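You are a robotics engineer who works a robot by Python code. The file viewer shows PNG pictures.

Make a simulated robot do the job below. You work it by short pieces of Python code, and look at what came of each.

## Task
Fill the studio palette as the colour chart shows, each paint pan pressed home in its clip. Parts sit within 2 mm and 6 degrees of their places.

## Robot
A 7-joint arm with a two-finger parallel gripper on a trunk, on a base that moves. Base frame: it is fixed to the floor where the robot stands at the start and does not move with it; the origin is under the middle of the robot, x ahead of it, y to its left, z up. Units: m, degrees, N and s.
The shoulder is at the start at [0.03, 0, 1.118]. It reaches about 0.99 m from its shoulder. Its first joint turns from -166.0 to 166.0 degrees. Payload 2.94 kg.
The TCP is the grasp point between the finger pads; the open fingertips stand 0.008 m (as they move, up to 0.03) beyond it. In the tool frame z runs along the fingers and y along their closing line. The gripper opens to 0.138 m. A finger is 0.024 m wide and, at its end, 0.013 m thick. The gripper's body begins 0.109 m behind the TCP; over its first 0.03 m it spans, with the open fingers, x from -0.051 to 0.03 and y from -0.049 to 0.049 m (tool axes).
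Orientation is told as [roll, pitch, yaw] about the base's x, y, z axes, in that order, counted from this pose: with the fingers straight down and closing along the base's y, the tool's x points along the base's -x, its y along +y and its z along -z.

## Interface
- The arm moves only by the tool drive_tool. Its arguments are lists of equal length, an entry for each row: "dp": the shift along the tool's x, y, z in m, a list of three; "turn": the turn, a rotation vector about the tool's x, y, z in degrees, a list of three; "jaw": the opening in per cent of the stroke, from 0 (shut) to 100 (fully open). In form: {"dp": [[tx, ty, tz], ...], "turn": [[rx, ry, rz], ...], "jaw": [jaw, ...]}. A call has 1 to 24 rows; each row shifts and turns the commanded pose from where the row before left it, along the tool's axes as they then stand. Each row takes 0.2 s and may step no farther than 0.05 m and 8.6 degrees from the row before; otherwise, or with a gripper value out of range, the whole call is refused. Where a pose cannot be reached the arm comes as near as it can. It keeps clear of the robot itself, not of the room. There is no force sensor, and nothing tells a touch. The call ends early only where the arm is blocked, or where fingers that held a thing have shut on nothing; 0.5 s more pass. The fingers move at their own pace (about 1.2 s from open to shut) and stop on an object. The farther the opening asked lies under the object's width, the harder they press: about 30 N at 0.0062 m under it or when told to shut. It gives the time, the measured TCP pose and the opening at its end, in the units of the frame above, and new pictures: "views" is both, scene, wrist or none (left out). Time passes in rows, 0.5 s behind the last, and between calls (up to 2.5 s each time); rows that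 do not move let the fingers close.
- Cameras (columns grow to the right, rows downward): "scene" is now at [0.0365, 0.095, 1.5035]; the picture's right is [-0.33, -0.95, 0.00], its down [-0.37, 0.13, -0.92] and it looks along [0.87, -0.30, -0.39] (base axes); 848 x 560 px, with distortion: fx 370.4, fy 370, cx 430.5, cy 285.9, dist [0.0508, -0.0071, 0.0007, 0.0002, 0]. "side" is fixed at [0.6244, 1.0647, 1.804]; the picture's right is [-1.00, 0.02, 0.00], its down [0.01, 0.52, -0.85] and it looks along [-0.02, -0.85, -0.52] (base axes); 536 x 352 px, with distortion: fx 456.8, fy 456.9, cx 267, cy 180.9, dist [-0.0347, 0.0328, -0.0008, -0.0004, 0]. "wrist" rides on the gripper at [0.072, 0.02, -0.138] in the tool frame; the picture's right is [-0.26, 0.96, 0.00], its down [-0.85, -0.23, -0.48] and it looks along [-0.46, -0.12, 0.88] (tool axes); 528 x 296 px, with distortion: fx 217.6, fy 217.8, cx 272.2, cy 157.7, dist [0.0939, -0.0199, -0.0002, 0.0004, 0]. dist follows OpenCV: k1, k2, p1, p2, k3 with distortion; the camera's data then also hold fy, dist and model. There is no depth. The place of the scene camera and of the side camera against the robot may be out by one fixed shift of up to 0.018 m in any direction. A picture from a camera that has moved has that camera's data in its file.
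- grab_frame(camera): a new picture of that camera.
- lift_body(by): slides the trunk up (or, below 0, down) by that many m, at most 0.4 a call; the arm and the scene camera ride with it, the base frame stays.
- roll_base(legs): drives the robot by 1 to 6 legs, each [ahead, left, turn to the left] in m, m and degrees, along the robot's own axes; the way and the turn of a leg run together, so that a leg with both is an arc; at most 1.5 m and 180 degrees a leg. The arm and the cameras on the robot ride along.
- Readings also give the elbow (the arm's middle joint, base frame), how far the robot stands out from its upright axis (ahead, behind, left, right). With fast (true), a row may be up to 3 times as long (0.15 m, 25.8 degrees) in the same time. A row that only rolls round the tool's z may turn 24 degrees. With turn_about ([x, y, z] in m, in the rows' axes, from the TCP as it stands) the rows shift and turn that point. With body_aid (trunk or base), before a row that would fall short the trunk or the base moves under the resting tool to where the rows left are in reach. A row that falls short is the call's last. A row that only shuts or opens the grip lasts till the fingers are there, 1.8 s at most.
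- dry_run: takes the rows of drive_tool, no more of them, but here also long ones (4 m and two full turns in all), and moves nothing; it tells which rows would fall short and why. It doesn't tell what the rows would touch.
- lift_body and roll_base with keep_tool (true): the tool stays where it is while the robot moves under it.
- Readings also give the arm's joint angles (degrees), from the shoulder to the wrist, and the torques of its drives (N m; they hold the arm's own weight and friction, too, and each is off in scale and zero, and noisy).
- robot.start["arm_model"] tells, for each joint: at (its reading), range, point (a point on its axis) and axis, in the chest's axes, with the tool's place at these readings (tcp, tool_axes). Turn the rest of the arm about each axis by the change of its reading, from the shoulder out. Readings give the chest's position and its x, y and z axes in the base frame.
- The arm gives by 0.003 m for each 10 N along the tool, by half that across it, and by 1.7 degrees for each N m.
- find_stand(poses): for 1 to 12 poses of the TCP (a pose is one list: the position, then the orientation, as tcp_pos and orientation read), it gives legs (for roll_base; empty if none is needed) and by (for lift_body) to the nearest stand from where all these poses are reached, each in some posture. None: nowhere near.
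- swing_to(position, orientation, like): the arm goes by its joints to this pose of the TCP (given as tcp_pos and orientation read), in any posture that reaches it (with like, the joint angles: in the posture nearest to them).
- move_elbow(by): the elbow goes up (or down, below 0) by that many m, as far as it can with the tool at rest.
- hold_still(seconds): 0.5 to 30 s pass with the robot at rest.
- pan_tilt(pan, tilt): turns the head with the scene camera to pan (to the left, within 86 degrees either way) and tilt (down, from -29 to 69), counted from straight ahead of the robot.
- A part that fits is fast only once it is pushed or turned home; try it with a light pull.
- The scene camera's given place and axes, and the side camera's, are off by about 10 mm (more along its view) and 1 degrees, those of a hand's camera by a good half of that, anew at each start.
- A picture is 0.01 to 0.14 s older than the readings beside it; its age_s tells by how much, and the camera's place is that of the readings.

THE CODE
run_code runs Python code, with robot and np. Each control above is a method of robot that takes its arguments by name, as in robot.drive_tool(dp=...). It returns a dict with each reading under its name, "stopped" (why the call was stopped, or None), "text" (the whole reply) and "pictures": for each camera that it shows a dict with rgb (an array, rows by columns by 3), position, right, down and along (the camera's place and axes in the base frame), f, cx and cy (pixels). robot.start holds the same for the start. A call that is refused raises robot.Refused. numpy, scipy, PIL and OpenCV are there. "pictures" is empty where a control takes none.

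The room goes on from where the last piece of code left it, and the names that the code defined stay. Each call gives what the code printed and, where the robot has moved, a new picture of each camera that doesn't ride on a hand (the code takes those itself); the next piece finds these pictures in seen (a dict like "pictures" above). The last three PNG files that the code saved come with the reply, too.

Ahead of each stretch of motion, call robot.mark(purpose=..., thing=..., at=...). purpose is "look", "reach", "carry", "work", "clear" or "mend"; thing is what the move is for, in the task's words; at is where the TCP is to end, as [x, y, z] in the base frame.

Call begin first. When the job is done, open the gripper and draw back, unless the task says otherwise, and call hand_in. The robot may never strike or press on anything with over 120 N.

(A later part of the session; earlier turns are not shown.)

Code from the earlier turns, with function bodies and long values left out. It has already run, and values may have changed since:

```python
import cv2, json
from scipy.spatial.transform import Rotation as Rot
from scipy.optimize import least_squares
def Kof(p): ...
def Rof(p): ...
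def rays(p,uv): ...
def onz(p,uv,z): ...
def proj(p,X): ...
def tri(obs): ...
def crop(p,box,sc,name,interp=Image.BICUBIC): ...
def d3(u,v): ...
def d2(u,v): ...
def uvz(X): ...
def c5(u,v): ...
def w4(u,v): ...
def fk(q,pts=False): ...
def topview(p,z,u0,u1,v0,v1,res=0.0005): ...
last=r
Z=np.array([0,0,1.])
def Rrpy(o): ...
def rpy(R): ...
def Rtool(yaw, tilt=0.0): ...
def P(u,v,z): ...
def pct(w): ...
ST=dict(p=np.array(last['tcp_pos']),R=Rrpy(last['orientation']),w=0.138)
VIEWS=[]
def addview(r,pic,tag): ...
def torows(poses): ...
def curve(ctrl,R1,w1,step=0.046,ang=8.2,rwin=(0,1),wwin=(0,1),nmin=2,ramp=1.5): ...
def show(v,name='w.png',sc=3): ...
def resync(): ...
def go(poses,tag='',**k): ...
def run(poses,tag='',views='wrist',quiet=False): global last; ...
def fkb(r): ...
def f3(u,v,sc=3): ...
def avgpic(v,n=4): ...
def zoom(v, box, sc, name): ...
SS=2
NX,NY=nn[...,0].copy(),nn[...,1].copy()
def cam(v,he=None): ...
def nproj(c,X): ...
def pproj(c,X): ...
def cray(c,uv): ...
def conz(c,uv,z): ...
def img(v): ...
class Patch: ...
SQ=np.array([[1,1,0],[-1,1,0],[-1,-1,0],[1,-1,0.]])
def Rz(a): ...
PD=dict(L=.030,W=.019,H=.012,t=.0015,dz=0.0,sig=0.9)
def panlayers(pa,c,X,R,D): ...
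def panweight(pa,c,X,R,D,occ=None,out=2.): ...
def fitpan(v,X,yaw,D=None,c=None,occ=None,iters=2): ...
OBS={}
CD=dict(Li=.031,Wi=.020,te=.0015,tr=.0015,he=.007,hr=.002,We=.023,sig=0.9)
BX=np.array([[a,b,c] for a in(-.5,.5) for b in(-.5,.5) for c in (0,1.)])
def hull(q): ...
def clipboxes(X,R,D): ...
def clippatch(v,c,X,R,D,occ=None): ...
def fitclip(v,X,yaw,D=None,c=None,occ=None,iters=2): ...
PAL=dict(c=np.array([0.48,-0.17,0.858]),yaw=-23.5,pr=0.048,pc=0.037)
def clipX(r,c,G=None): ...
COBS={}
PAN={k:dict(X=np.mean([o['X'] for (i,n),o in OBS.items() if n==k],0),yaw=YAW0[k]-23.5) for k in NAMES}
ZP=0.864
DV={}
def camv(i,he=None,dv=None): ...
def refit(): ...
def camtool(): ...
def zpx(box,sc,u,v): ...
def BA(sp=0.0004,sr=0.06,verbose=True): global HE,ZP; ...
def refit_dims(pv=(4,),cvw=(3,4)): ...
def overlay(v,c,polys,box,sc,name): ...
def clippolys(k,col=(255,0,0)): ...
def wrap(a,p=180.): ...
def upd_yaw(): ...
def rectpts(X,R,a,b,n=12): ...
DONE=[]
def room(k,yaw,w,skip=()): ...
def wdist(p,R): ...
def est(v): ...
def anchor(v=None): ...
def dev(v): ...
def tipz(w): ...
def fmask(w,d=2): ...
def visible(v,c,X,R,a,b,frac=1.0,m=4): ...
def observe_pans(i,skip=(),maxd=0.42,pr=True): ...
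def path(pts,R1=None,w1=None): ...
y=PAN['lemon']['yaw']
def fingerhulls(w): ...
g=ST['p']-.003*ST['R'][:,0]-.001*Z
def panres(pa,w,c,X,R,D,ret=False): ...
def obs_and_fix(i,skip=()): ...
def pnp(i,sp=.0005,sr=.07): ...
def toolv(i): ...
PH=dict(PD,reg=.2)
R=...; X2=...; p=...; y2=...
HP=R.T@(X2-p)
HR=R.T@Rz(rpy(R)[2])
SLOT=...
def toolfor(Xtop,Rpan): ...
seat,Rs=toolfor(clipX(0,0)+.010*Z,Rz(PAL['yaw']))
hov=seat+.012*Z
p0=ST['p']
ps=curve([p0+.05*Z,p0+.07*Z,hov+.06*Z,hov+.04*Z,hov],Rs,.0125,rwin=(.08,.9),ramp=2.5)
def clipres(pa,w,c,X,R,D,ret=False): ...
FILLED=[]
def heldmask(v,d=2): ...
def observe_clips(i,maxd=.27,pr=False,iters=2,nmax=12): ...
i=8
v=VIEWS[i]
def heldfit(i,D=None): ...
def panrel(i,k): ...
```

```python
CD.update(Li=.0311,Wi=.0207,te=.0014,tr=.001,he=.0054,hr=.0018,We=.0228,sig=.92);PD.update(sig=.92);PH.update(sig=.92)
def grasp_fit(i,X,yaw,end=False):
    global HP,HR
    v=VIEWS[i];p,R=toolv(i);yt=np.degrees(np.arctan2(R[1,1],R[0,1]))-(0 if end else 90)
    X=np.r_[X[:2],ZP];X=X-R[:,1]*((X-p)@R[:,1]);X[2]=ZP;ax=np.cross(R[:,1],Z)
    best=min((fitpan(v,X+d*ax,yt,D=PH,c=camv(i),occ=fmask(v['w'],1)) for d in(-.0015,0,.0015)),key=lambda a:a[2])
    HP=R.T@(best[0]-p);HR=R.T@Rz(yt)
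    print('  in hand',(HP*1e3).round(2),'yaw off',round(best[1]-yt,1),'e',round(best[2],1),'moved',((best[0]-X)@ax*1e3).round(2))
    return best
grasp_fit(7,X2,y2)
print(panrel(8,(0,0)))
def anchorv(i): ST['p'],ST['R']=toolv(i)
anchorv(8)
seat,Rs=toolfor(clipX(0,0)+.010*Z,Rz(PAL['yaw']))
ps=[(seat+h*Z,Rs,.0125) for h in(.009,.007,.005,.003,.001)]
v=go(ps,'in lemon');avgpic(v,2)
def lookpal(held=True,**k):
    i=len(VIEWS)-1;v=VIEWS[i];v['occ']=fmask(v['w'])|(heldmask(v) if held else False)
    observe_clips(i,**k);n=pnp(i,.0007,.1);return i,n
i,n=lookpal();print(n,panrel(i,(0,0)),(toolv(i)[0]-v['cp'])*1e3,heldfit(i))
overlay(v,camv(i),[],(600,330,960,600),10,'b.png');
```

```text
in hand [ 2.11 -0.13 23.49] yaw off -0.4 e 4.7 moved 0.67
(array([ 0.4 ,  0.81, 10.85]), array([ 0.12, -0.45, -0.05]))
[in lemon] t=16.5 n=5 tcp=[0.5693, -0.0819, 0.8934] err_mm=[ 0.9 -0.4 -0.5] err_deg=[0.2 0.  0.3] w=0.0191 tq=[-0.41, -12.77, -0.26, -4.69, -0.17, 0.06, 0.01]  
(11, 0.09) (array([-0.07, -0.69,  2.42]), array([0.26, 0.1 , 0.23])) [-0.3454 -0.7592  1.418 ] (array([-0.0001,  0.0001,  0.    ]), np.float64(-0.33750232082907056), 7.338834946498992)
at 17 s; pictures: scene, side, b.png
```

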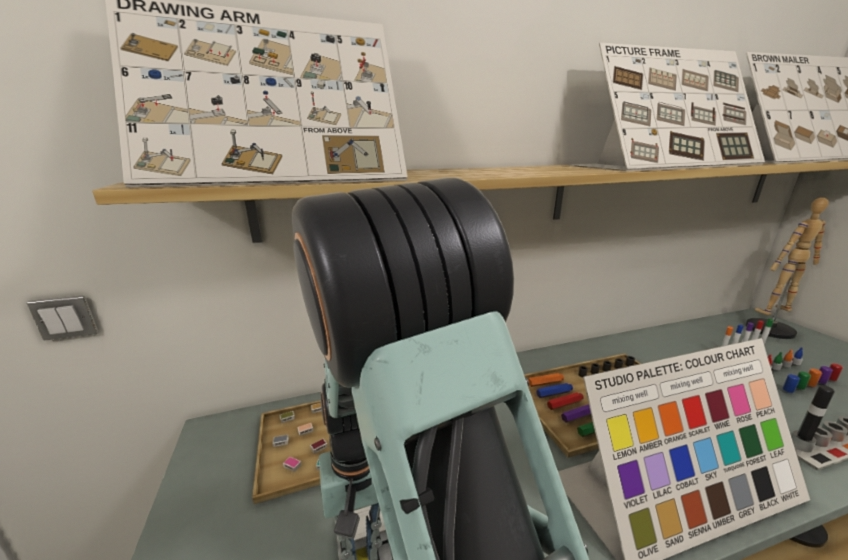

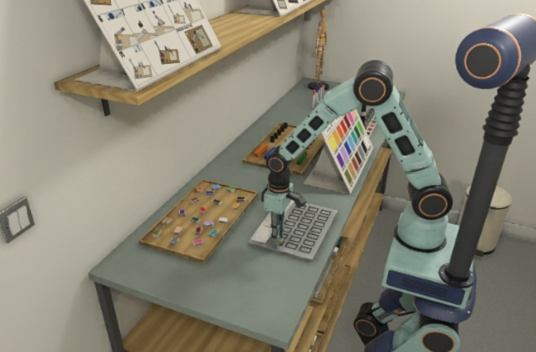

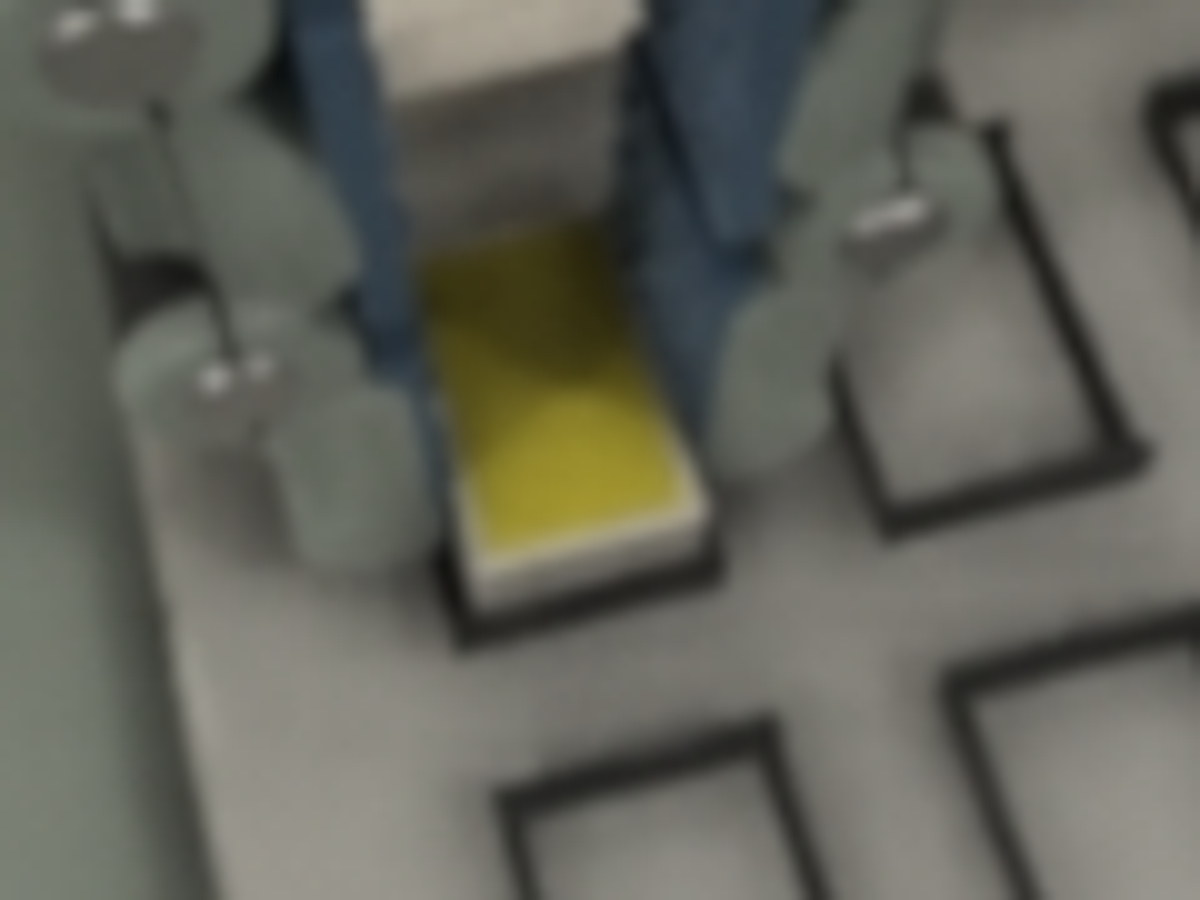

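```python
Rp=Rz(PAL['yaw']);b=seat+.0006*Rp[:,1]
robot.mark(purpose='work',thing='lemon paint pan',at=list(seat))
v=go([(b+h*Z,Rs,.0125) for h in(.0005,-.0015,-.0035,-.0055)],'press lemon');avgpic(v,2)
i,n=lookpal();print(n,panrel(i,(0,0)),(toolv(i)[0]-v['cp'])*1e3,heldfit(i))
overlay(v,camv(i),[],(600,330,960,600),10,'b.png');
```

```text
[press lemon] t=17.5 n=4 tcp=[0.5693, -0.0817, 0.893] err_mm=[ 0.6 -0.8  5.6] err_deg=[ 0.  -0.1  0.2] w=0.0191 tq=[1.06, -6.58, -0.44, -2.04, -0.23, -0.74, -0.01]  
(10, 0.1) (array([-0.06, -0.44,  2.06]), array([ 0.1 , -0.11,  0.23])) [-0.5551 -0.9482  7.5608] (array([-0.0001,  0.0002,  0.    ]), np.float64(-0.03997505496793495), 7.027005414841743)
at 18 s; pictures: scene, side, b.png
```

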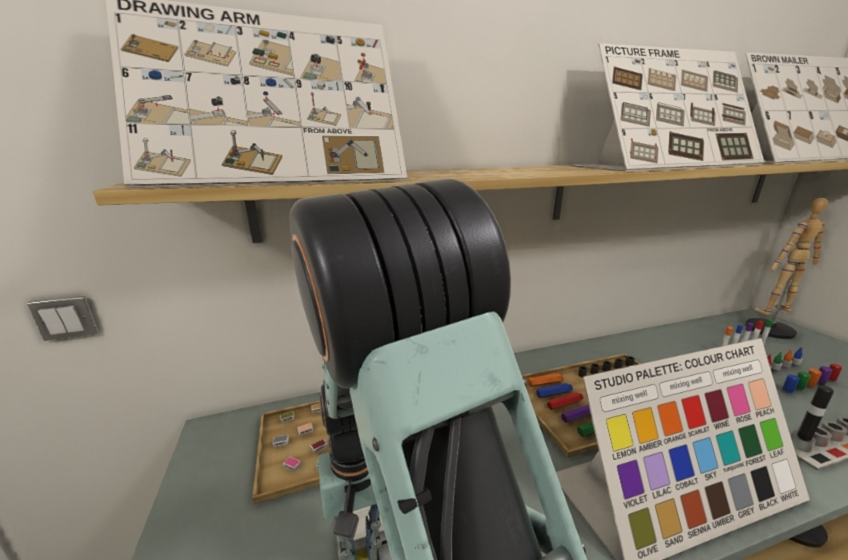

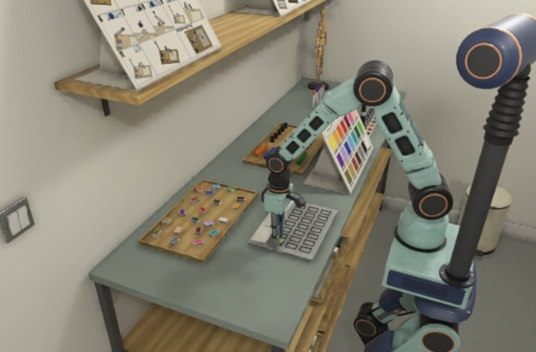

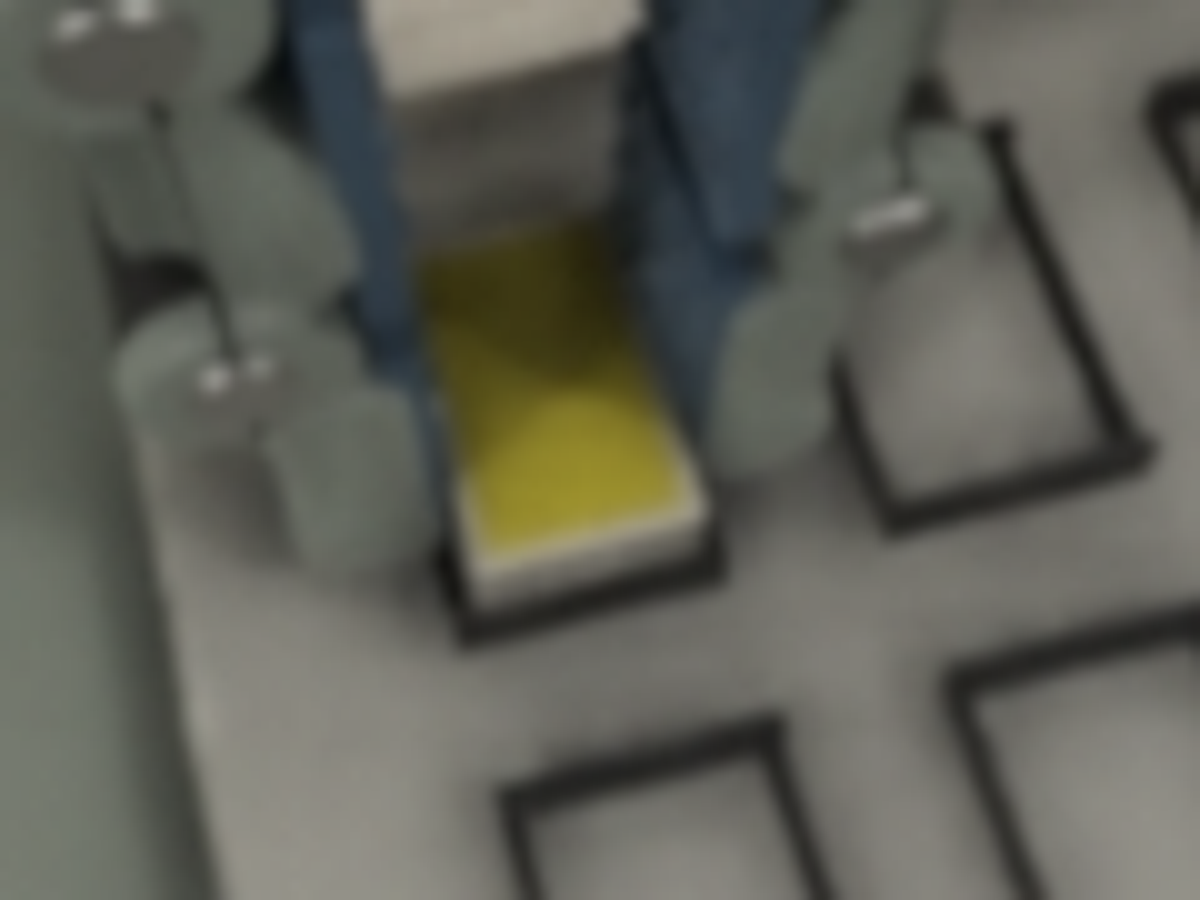

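```python
def jac(q):
    p,R=fk(q);J=np.zeros((6,7))
    for j in range(7):
        d=np.zeros(7);d[j]=.01;p2,R2=fk(q+d);J[:3,j]=(p2+.03*R2[:,2]-p-.03*R[:,2])/np.radians(.01);J[3:,j]=Rot.from_matrix(R2@R.T).as_rotvec()/np.radians(.01)
    return J
def force(v,ref):
    J=jac(v['q'])[:3];wt=np.array([1,1,1,1,2,2,2.]);return np.linalg.lstsq(J.T*wt[:,None],-(v['tq']-ref['tq'])*wt,rcond=None)[0].round(1)
print(force(VIEWS[9],VIEWS[8]),force(VIEWS[10],VIEWS[8]))
def panpolys(k,H=.010):
    t=PAN[k]['X']+(SQ*[.015,.0095,0])@Rz(PAN[k]['yaw']).T;return [(t,(255,0,0)),(t-H*Z,(0,255,0))]
overlay(VIEWS[6],camv(6),sum([panpolys(k) for k in['sky','cobalt','umber']],[]),(570,30,840,360),12,'a.png')
overlay(VIEWS[5],camv(5),sum([panpolys(k) for k in['violet','forest','wine']],[]),(90,270,420,888),7,'c.png')
p,R=toolv(10);t=p+R@HP+(SQ*[.015,.0095,0])@(R@HR).T
overlay(VIEWS[10],camv(10),clippolys((0,0))+[(t,(0,0,255)),(t-.01*Z,(0,255,255))],(690,420,870,570),20,'b.png');
```

```text
[ 0.8 -0.1  1.1] [-1.8  1.3 17.3]
at 18 s; pictures: a.png, c.png, b.png
```

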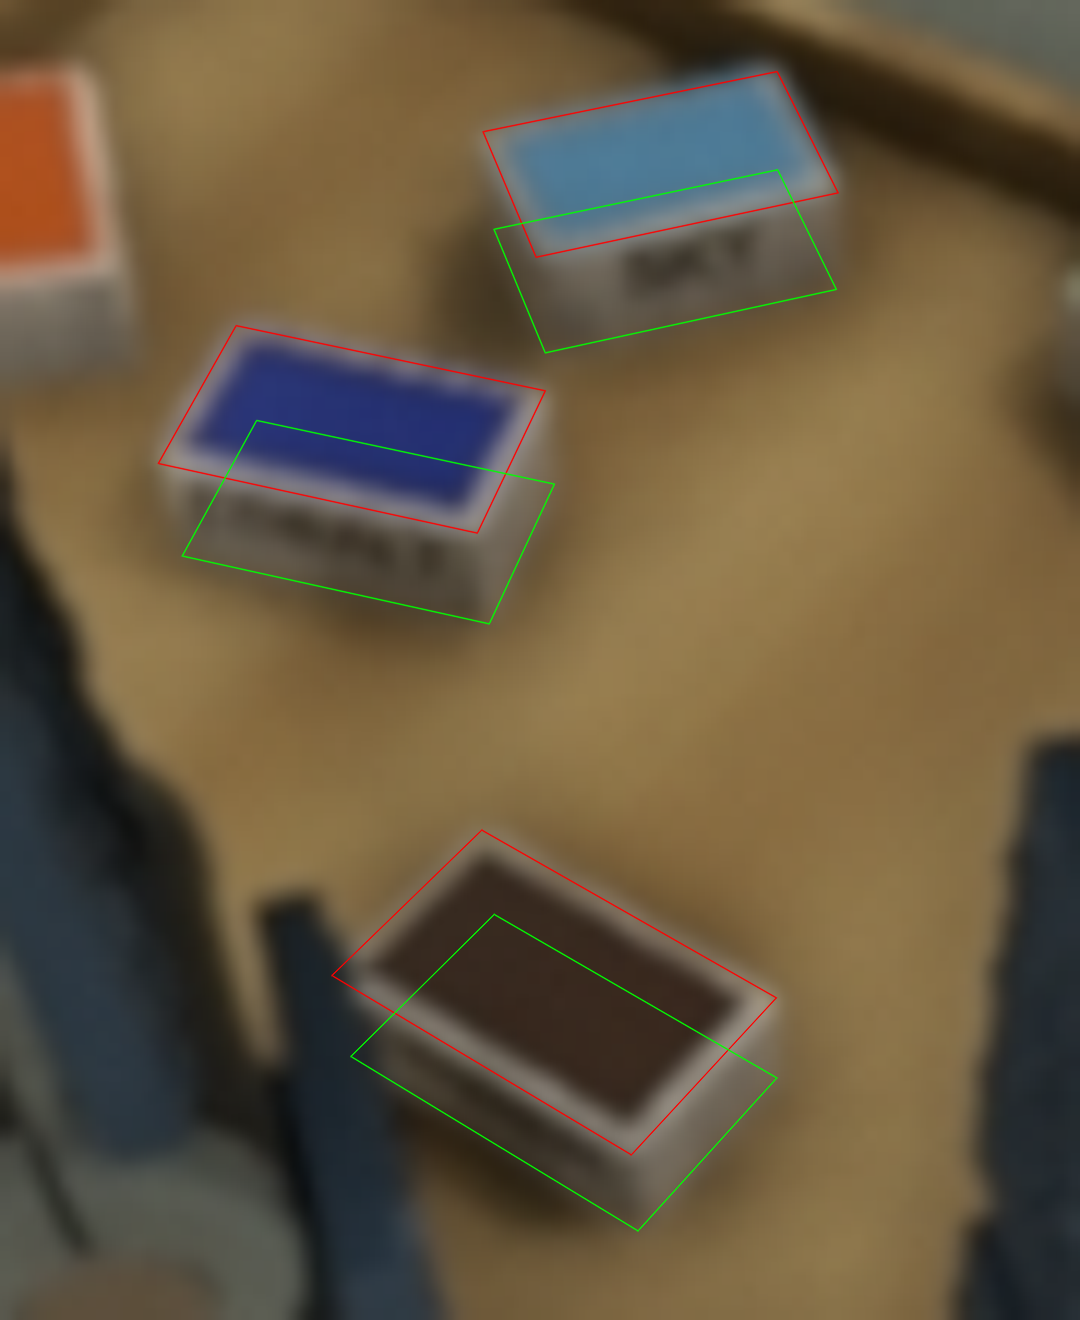

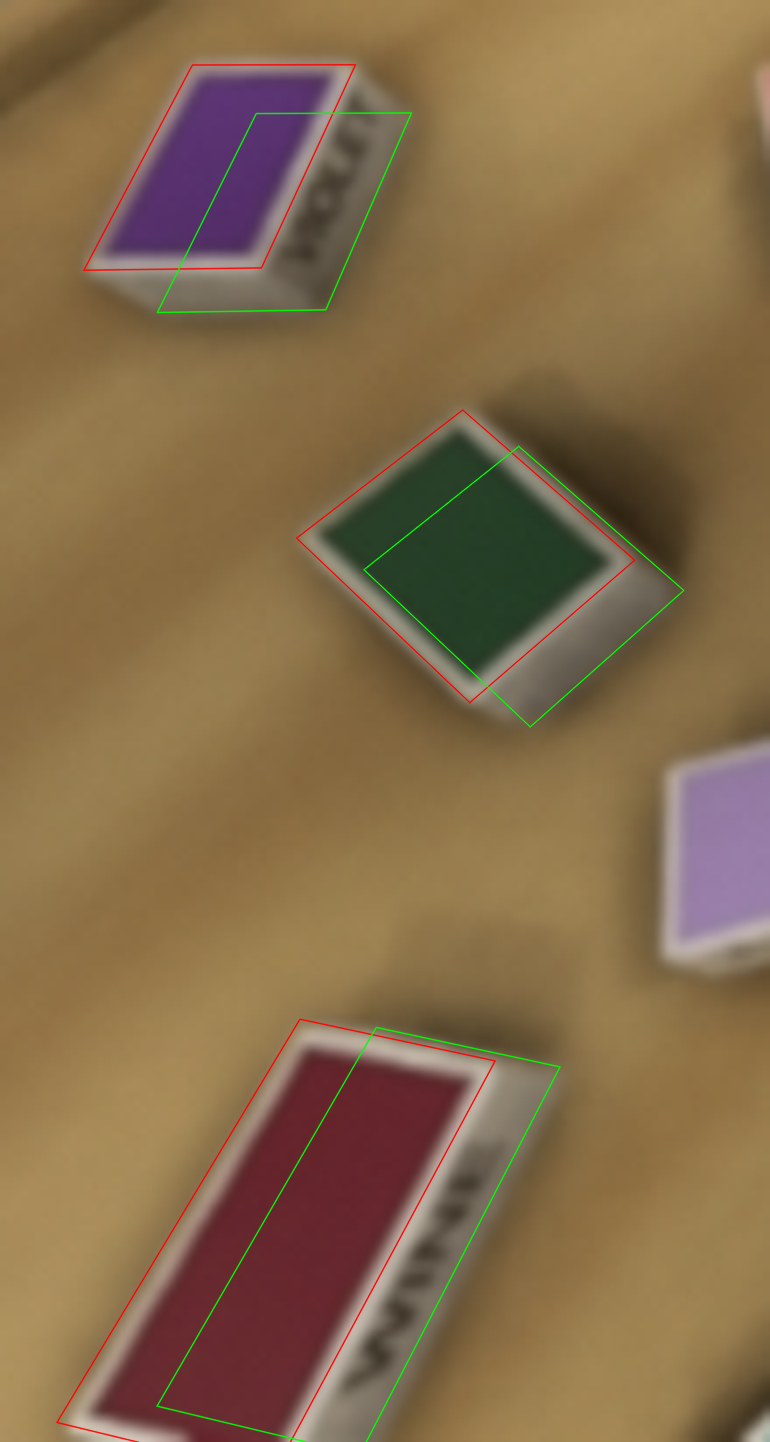

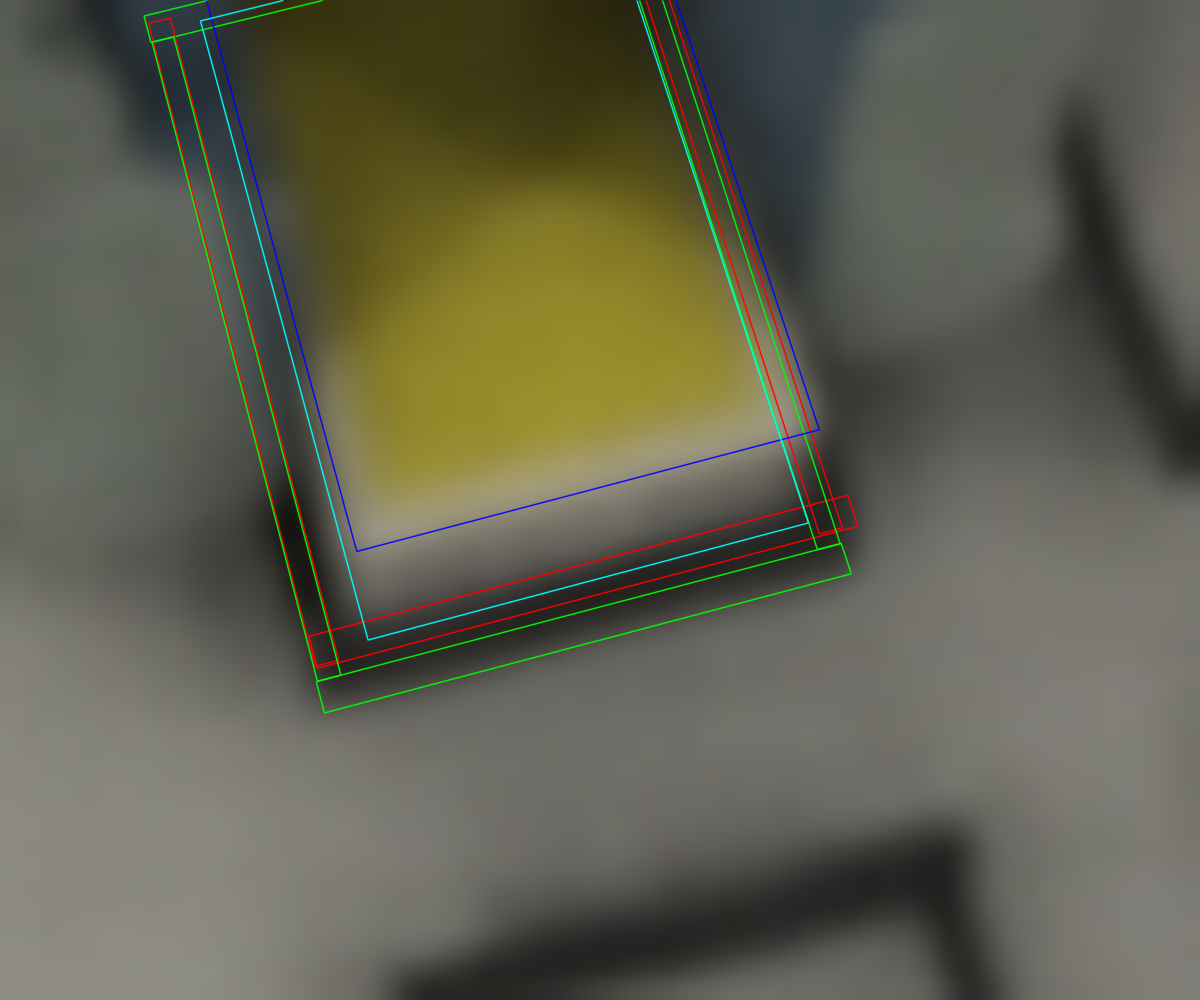

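```python
b=b+.0004*Rp[:,1]
v=go([(b+h*Z,Rs,.0125) for h in(-.001,.0035)],'pull lemon');avgpic(v,2)
i,n=lookpal();print(n,panrel(i,(0,0)),(toolv(i)[0]-v['cp'])*1e3,heldfit(i),force(v,VIEWS[8]))
```

```text
[pull lemon] t=18.3 n=2 tcp=[0.5688, -0.0813, 0.8939] err_mm=[-0.  -0.7 -2.5] err_deg=[ 0.1 -0.   0.2] w=0.0191 tq=[0.03, -14.38, -0.16, -5.23, -0.09, 0.17, 0.08]  
(11, 0.09) (array([-0.07, -0.42,  3.03]), array([ 0.17, -0.02,  0.18])) [-0.6825 -1.3548 -0.473 ] (array([-0.0001,  0.0001,  0.    ]), np.float64(-0.20476529894594156), 7.22651657617445) [ 1.3  0.  -2.8]
at 18 s; pictures: scene, side
```

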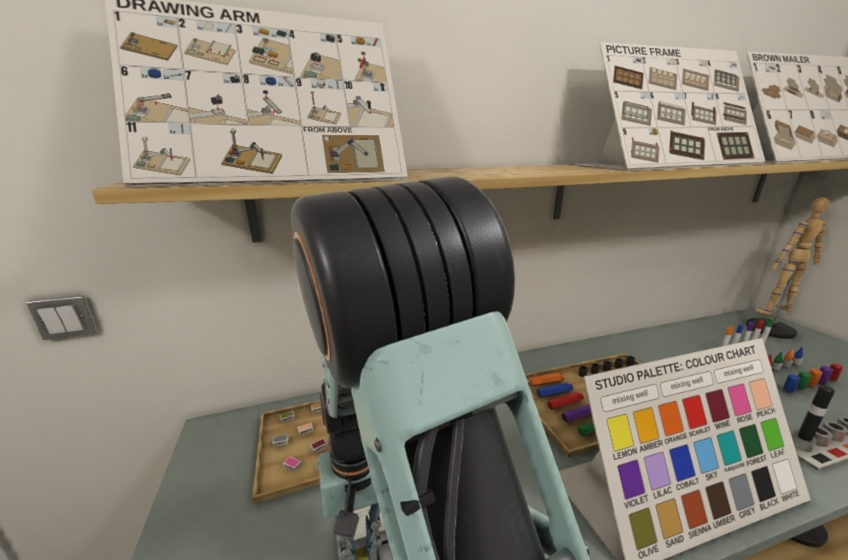

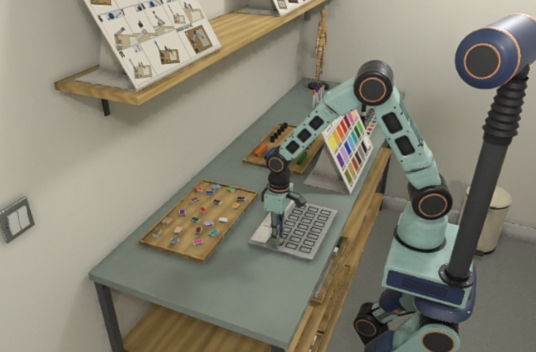

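```python
def regrab(tag='still',n=2):
    rs=[robot.grab_frame(camera='wrist') for _ in range(n)]
    v=addview(last,rs[-1]['pictures']['wrist'],tag);v['img']=np.mean([r['pictures']['wrist']['rgb'].astype(float) for r in rs],0);return v
v=regrab();print(v['pic']['position'],VIEWS[11]['pic']['position'],v['pic']['age_s'],VIEWS[11]['pic']['age_s'])
i,n=lookpal();print(n,panrel(i,(0,0)),(toolv(i)[0]-v['cp'])*1e3,heldfit(i))
for j in(8,9,10,11):
    w_=dict(VIEWS[j]);del w_['img'];VIEWS.append(w_);i,n=lookpal();print(j,w_['pic']['age_s'],panrel(i,(0,0)),panrel(j,(0,0)),heldfit(j)[0]*1e3,w_['q'])
    VIEWS.pop();DV.pop(i);[COBS.pop(k) for k in list(COBS) if k[0]==i]
```

```text
[ 0.5093 -0.0366  1.0345] [ 0.5093 -0.0366  1.0345] 0.078 0.078
(11, 0.08) (array([-0.07, -0.42,  3.05]), array([ 0.17, -0.01,  0.18])) [-0.6818 -1.3493 -0.4494] (array([-0.0001,  0.    ,  0.    ]), np.float64(-0.2984456043988728), 7.142966649569843)
8 0.085 (array([ 0.49,  0.75, 10.92]), array([ 0.13, -0.44, -0.08])) (array([ 0.4 ,  0.81, 10.85]), array([ 0.12, -0.45, -0.05])) [0.0349 0.0867 0.    ] [-17.   25.3 -10.  117.4   7.4  37.1   2.3]
9 0.072 (array([-0.07, -0.69,  2.42]), array([0.26, 0.09, 0.23])) (array([-0.07, -0.69,  2.42]), array([0.26, 0.1 , 0.23])) [-0.1038  0.1088  0.    ] [-16.2  26.5  -9.5 117.2   7.9  36.6   1.2]
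10 0.075 (array([-0.06, -0.44,  2.06]), array([ 0.1 , -0.11,  0.23])) (array([-0.06, -0.44,  2.06]), array([ 0.1 , -0.11,  0.23])) [-0.0908  0.1851  0.    ] [-16.4  26.7  -9.6 117.2   7.8  36.4   1.4]
11 0.078 (array([-0.08, -0.41,  3.06]), array([ 0.17, -0.01,  0.18])) (array([-0.07, -0.42,  3.03]), array([ 0.17, -0.02,  0.18])) [-0.0842  0.0771  0.    ] [-16.4  26.3  -9.6 117.3   7.7  36.6   1.5]
at 18 s; pictures: none, as the robot has not moved
```

```python
b=b+.0006*Rp[:,1]
v=go([(b+h*Z,Rs,.0125) for h in(.003,.001,-.001,-.003,-.005,-.007)],'press lemon');avgpic(v,2)
i,n=lookpal();print(n,panrel(i,(0,0)),(toolv(i)[0]-v['cp'])*1e3,heldfit(i),force(v,VIEWS[8]))
overlay(v,camv(i),[],(600,330,960,600),10,'b.png');
```

```text
[press lemon] t=19.7 n=6 tcp=[0.5693, -0.081, 0.8941] err_mm=[ 0.2 -1.   8.2] err_deg=[-0.1  0.   0.2] w=0.0191 tq=[-0.15, -4.92, 0.35, -2.23, 0.06, -1.37, 0.04]  
(10, 0.09) (array([-0.06,  0.34,  1.9 ]), array([0.07, 0.01, 0.19])) [-0.5729 -1.1623  8.895 ] (array([-0.0001,  0.    ,  0.    ]), np.float64(-0.44066320745679344), 7.117618515587873) [-4.  -0.9 22.6]
at 20 s; pictures: scene, side, b.png
```

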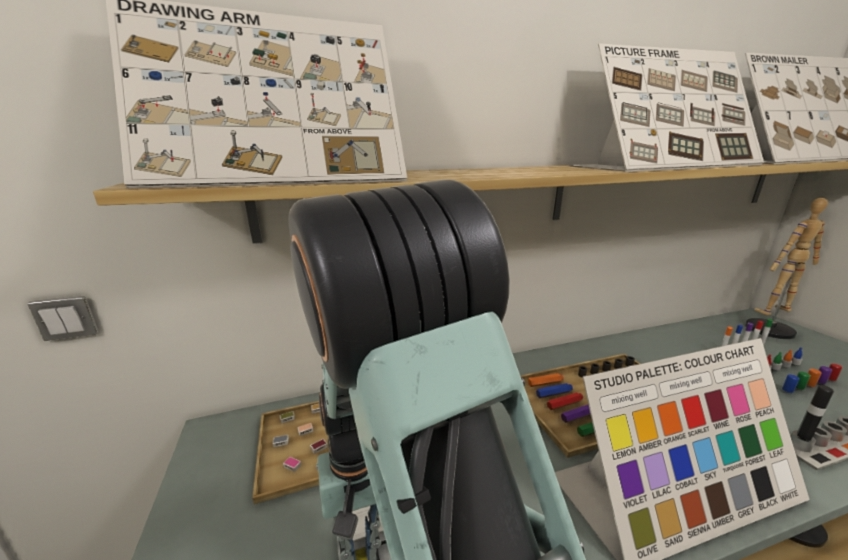

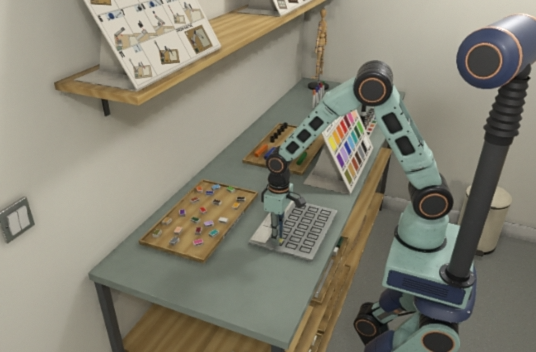

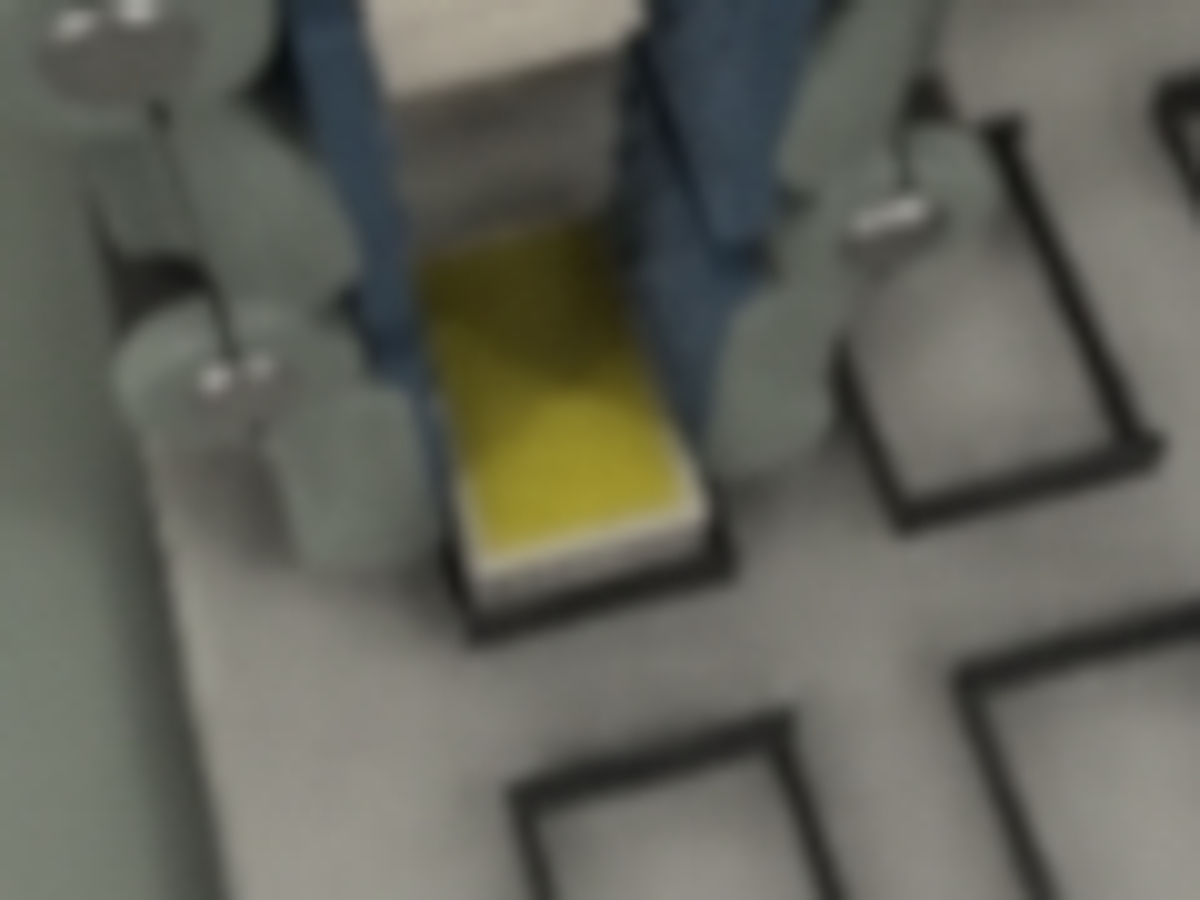

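```python
b=b-.0004*Rp[:,1]-.0004*Rp[:,0]
v=go([(b+h*Z,Rs,.0125) for h in(-.009,-.011)],'press lemon');avgpic(v,2)
i,n=lookpal();print(n,panrel(i,(0,0)),(toolv(i)[0]-v['cp'])*1e3,heldfit(i),force(v,VIEWS[8]))
overlay(v,camv(i),[],(600,330,960,600),10,'b.png');
```

```text
[press lemon] t=20.3 n=2 tcp=[0.5693, -0.081, 0.8941] err_mm=[ 0.8 -0.8 12.2] err_deg=[-0.1  0.   0.2] w=0.0191 tq=[0.2, -2.56, 0.74, -1.15, 0.12, -1.74, -0.02]  
(10, 0.09) (array([-0.05,  0.34,  1.82]), array([ 0.05, -0.03,  0.19])) [-0.0527 -0.9473 12.8247] (array([-0.0001,  0.0001,  0.    ]), np.float64(-0.4064554322545715), 7.147739566707025) [-5.  -1.1 29. ]
at 20 s; pictures: scene, side, b.png
```

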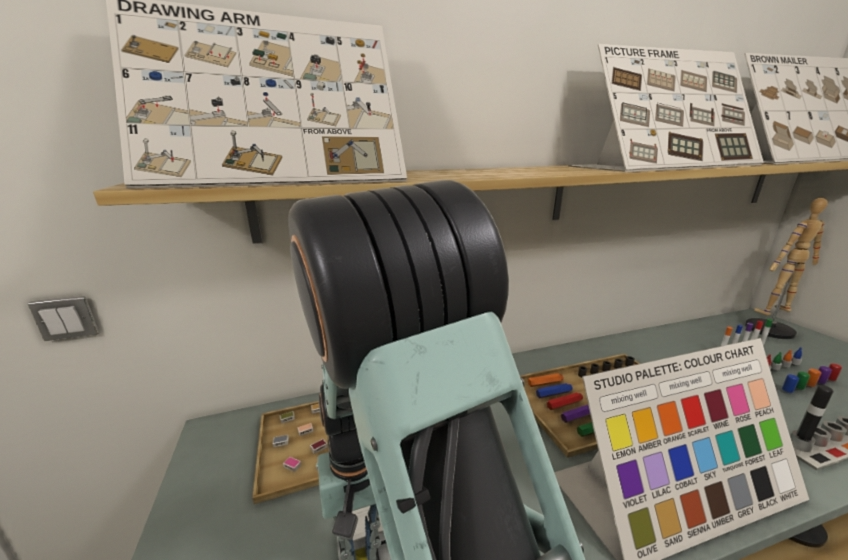

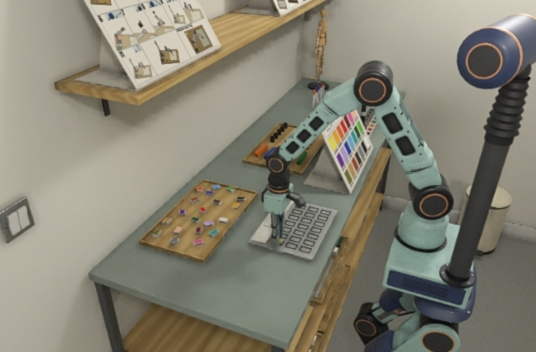

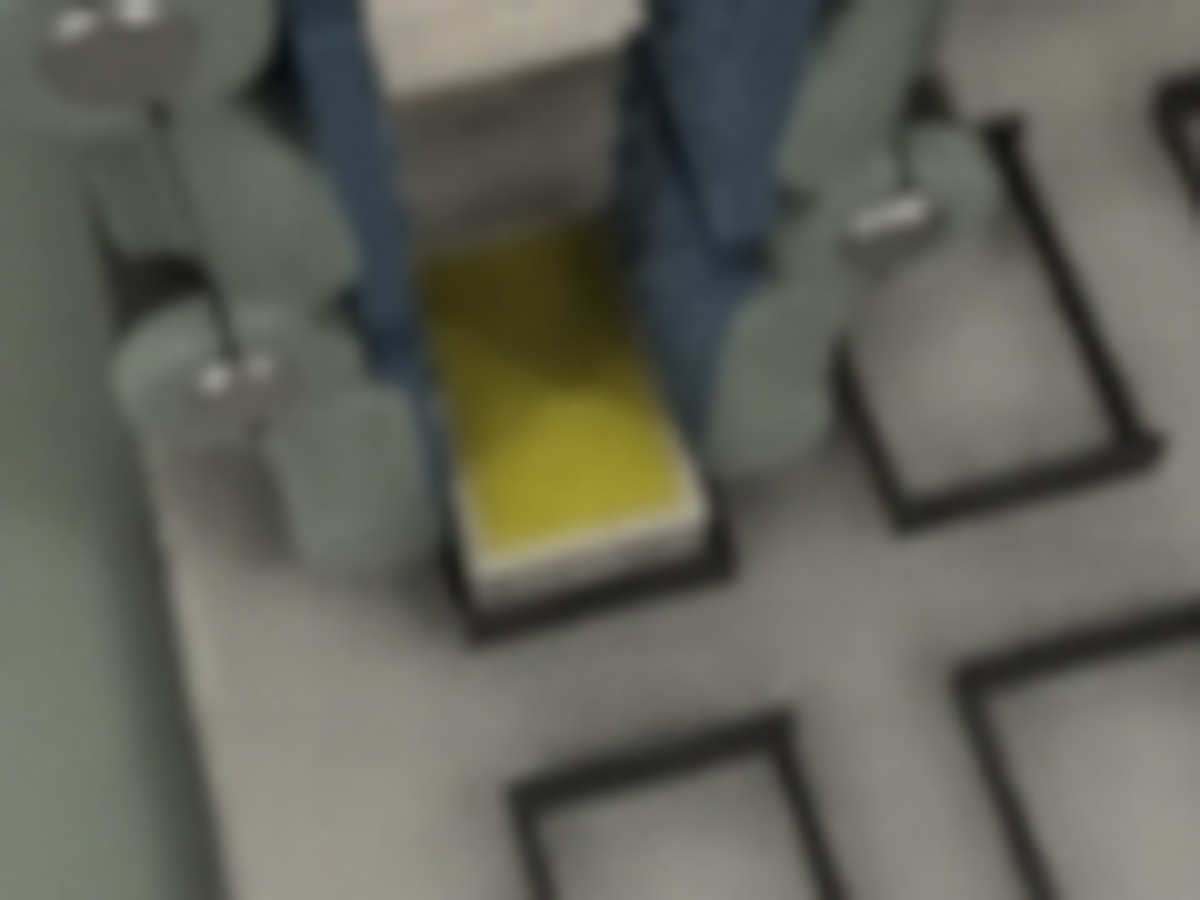

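```python
b0=seat-.0002*Rp[:,0]
v=go([(b0+yy*Rp[:,1]+h*Z,Rs,.0125) for yy,h in[(.0012,-.005),(.0012,0),(.0008,0),(.0004,0),(0,0),(-.0004,-.0005)]],'slide lemon');avgpic(v,2)
i,n=lookpal();print(n,panrel(i,(0,0)),(toolv(i)[0]-v['cp'])*1e3,heldfit(i),force(v,VIEWS[8]))
overlay(v,camv(i),[],(600,330,960,600),10,'b.png');
```

```text
[slide lemon] t=21.6 n=6 tcp=[0.5693, -0.0811, 0.8943] err_mm=[1.2 0.7 1.9] err_deg=[ 0.2 -0.1  0.2] w=0.0191 tq=[0.33, -11.99, -0.59, -4.19, -0.26, 0.21, 0.05]  
(10, 0.08) (array([-0.04,  0.3 ,  2.07]), array([ 0.22, -0.05,  0.23])) [0.3552 0.477  2.573 ] (array([-0.0001,  0.0002,  0.    ]), np.float64(-0.06278268152015533), 7.271025785744964) [1.1 1.  2.5]
at 22 s; pictures: scene, side, b.png
```

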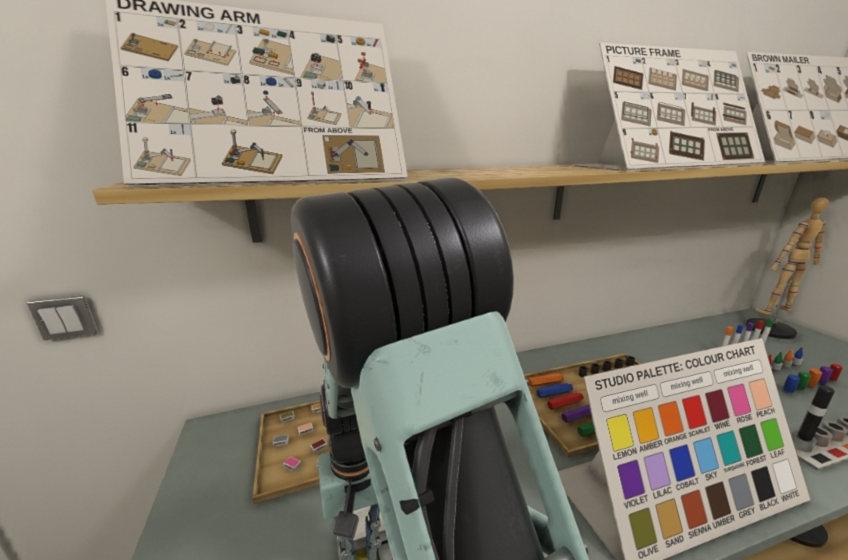

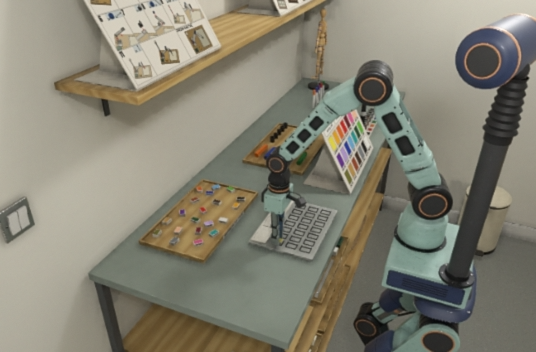

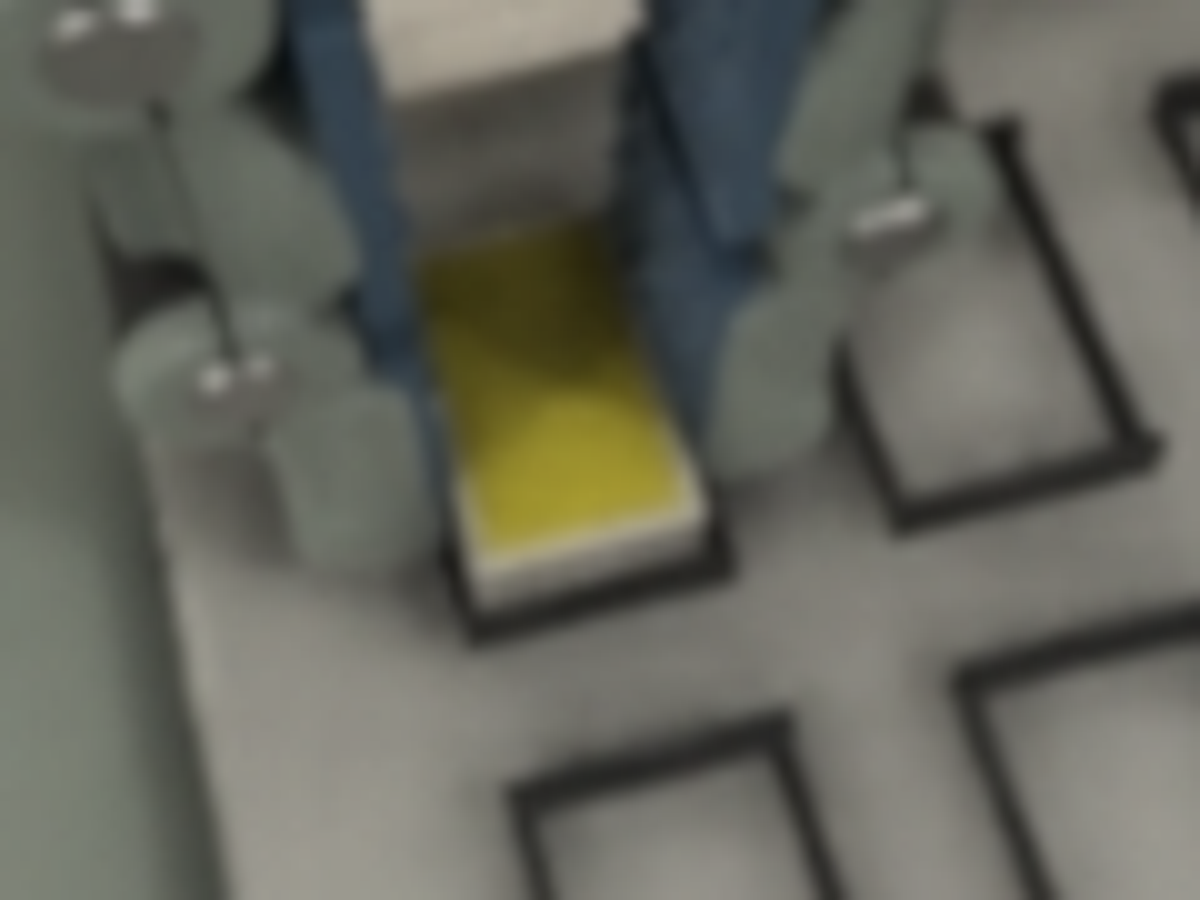

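```python
b=seat+.0006*Rp[:,1]
v=go([(b+h*Z,Rs,.0125) for h in(.002,.0045)],'pull lemon');avgpic(v,2)
i,n=lookpal();print(n,panrel(i,(0,0)),(toolv(i)[0]-v['cp'])*1e3,heldfit(i),force(v,VIEWS[8]),v['q'])
overlay(v,camv(i),[],(600,330,960,600),10,'b.png');
```

```text
[pull lemon] t=22.4 n=2 tcp=[0.5683, -0.082, 0.896] err_mm=[-0.4 -1.1 -1.4] err_deg=[ 0.  -0.1  0.2] w=0.0191 tq=[-0.1, -13.2, -0.38, -5.11, -0.15, 0.48, 0.02]  
(11, 0.09) (array([-0.04, -0.8 ,  4.48]), array([ 0.19, -0.14,  0.2 ])) [-0.7204 -1.3269 -0.0183] (array([-0.,  0.,  0.]), np.float64(-0.5157698985867513), 7.017911217154689) [ 1.7  0.3 -1. ] [-16.3  26.1  -9.5 117.4   7.6  36.6   1.5]
at 22 s; pictures: scene, side, b.png
```

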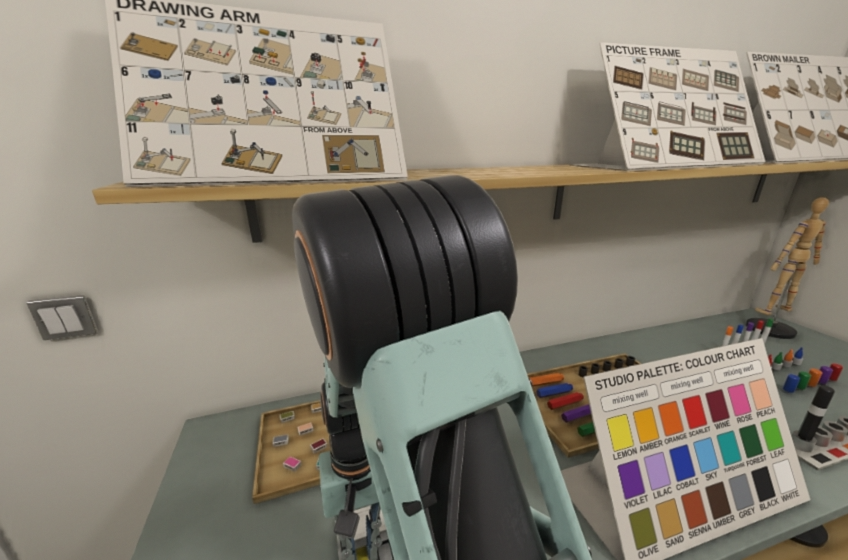

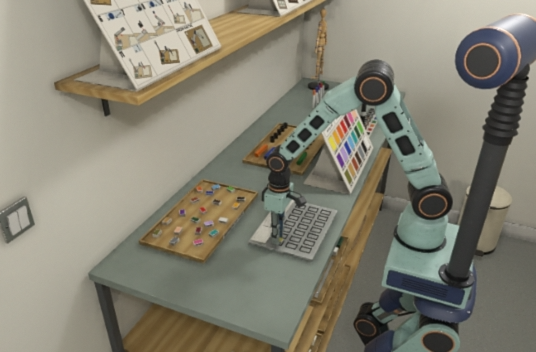

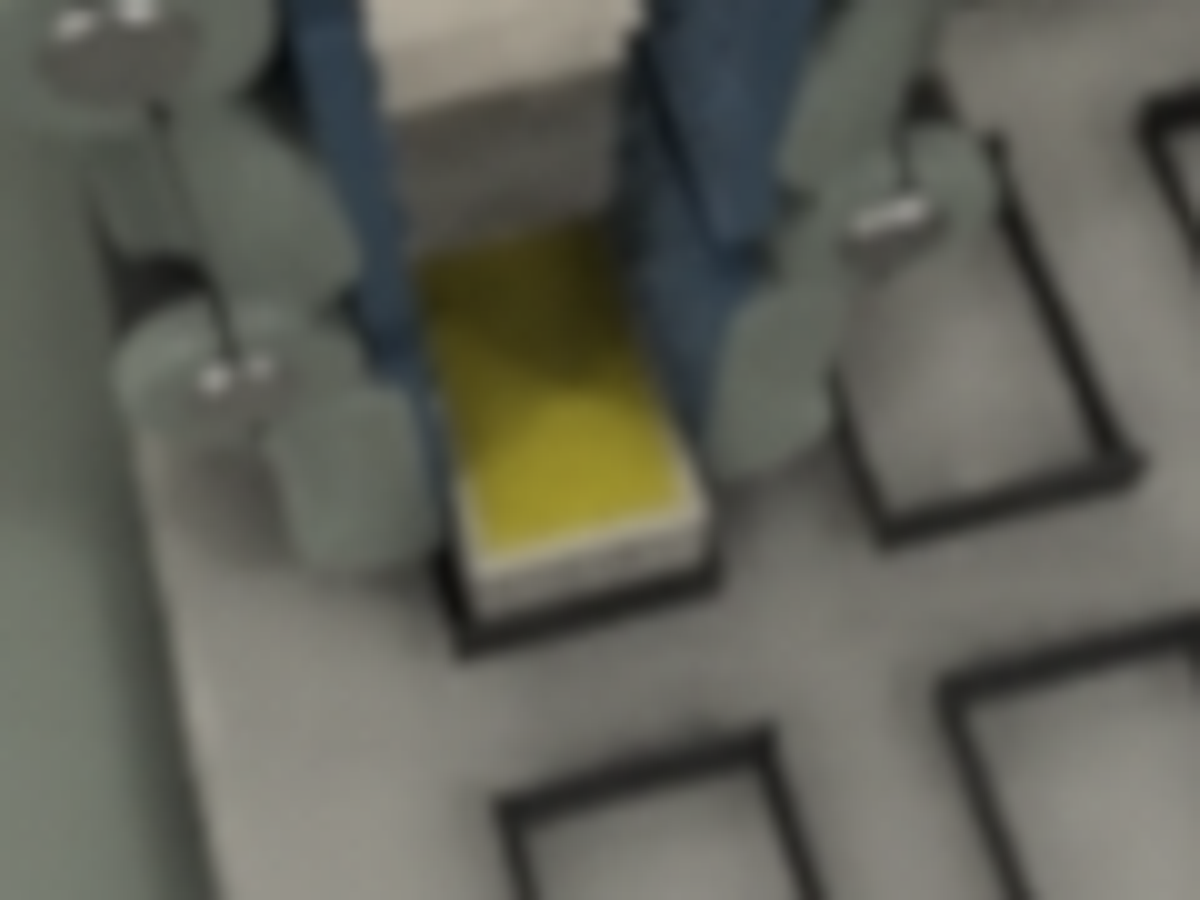

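```python
b=seat+.0013*Rp[:,1]+.0003*Rp[:,0]
v=go([(b+h*Z,Rs,.0125) for h in(.004,.0025,.001,-.001,-.003)],'press lemon');avgpic(v,2)
i,n=lookpal();print(n,panrel(i,(0,0)),(toolv(i)[0]-v['cp'])*1e3,heldfit(i),force(v,VIEWS[8]),v['q'])
overlay(v,camv(i),[],(600,330,960,600),10,'b.png');
```

```text
[press lemon] t=23.5 n=5 tcp=[0.5682, -0.0807, 0.8939] err_mm=[-1.  -0.3  4. ] err_deg=[0.  0.1 0.1] w=0.0191 tq=[0.04, -8.4, 0.32, -3.35, 0.05, -0.38, 0.03]  
(10, 0.08) (array([-0.06,  0.27,  2.02]), array([0.11, 0.  , 0.2 ])) [-0.7654 -0.8563  5.0186] (array([-0.0001,  0.0001,  0.    ]), np.float64(-0.254452143423852), 7.228317871151157) [-1.  -0.6 12.3] [-16.4  26.7  -9.5 117.1   7.6  36.5   1.7]
at 24 s; pictures: scene, side, b.png
```

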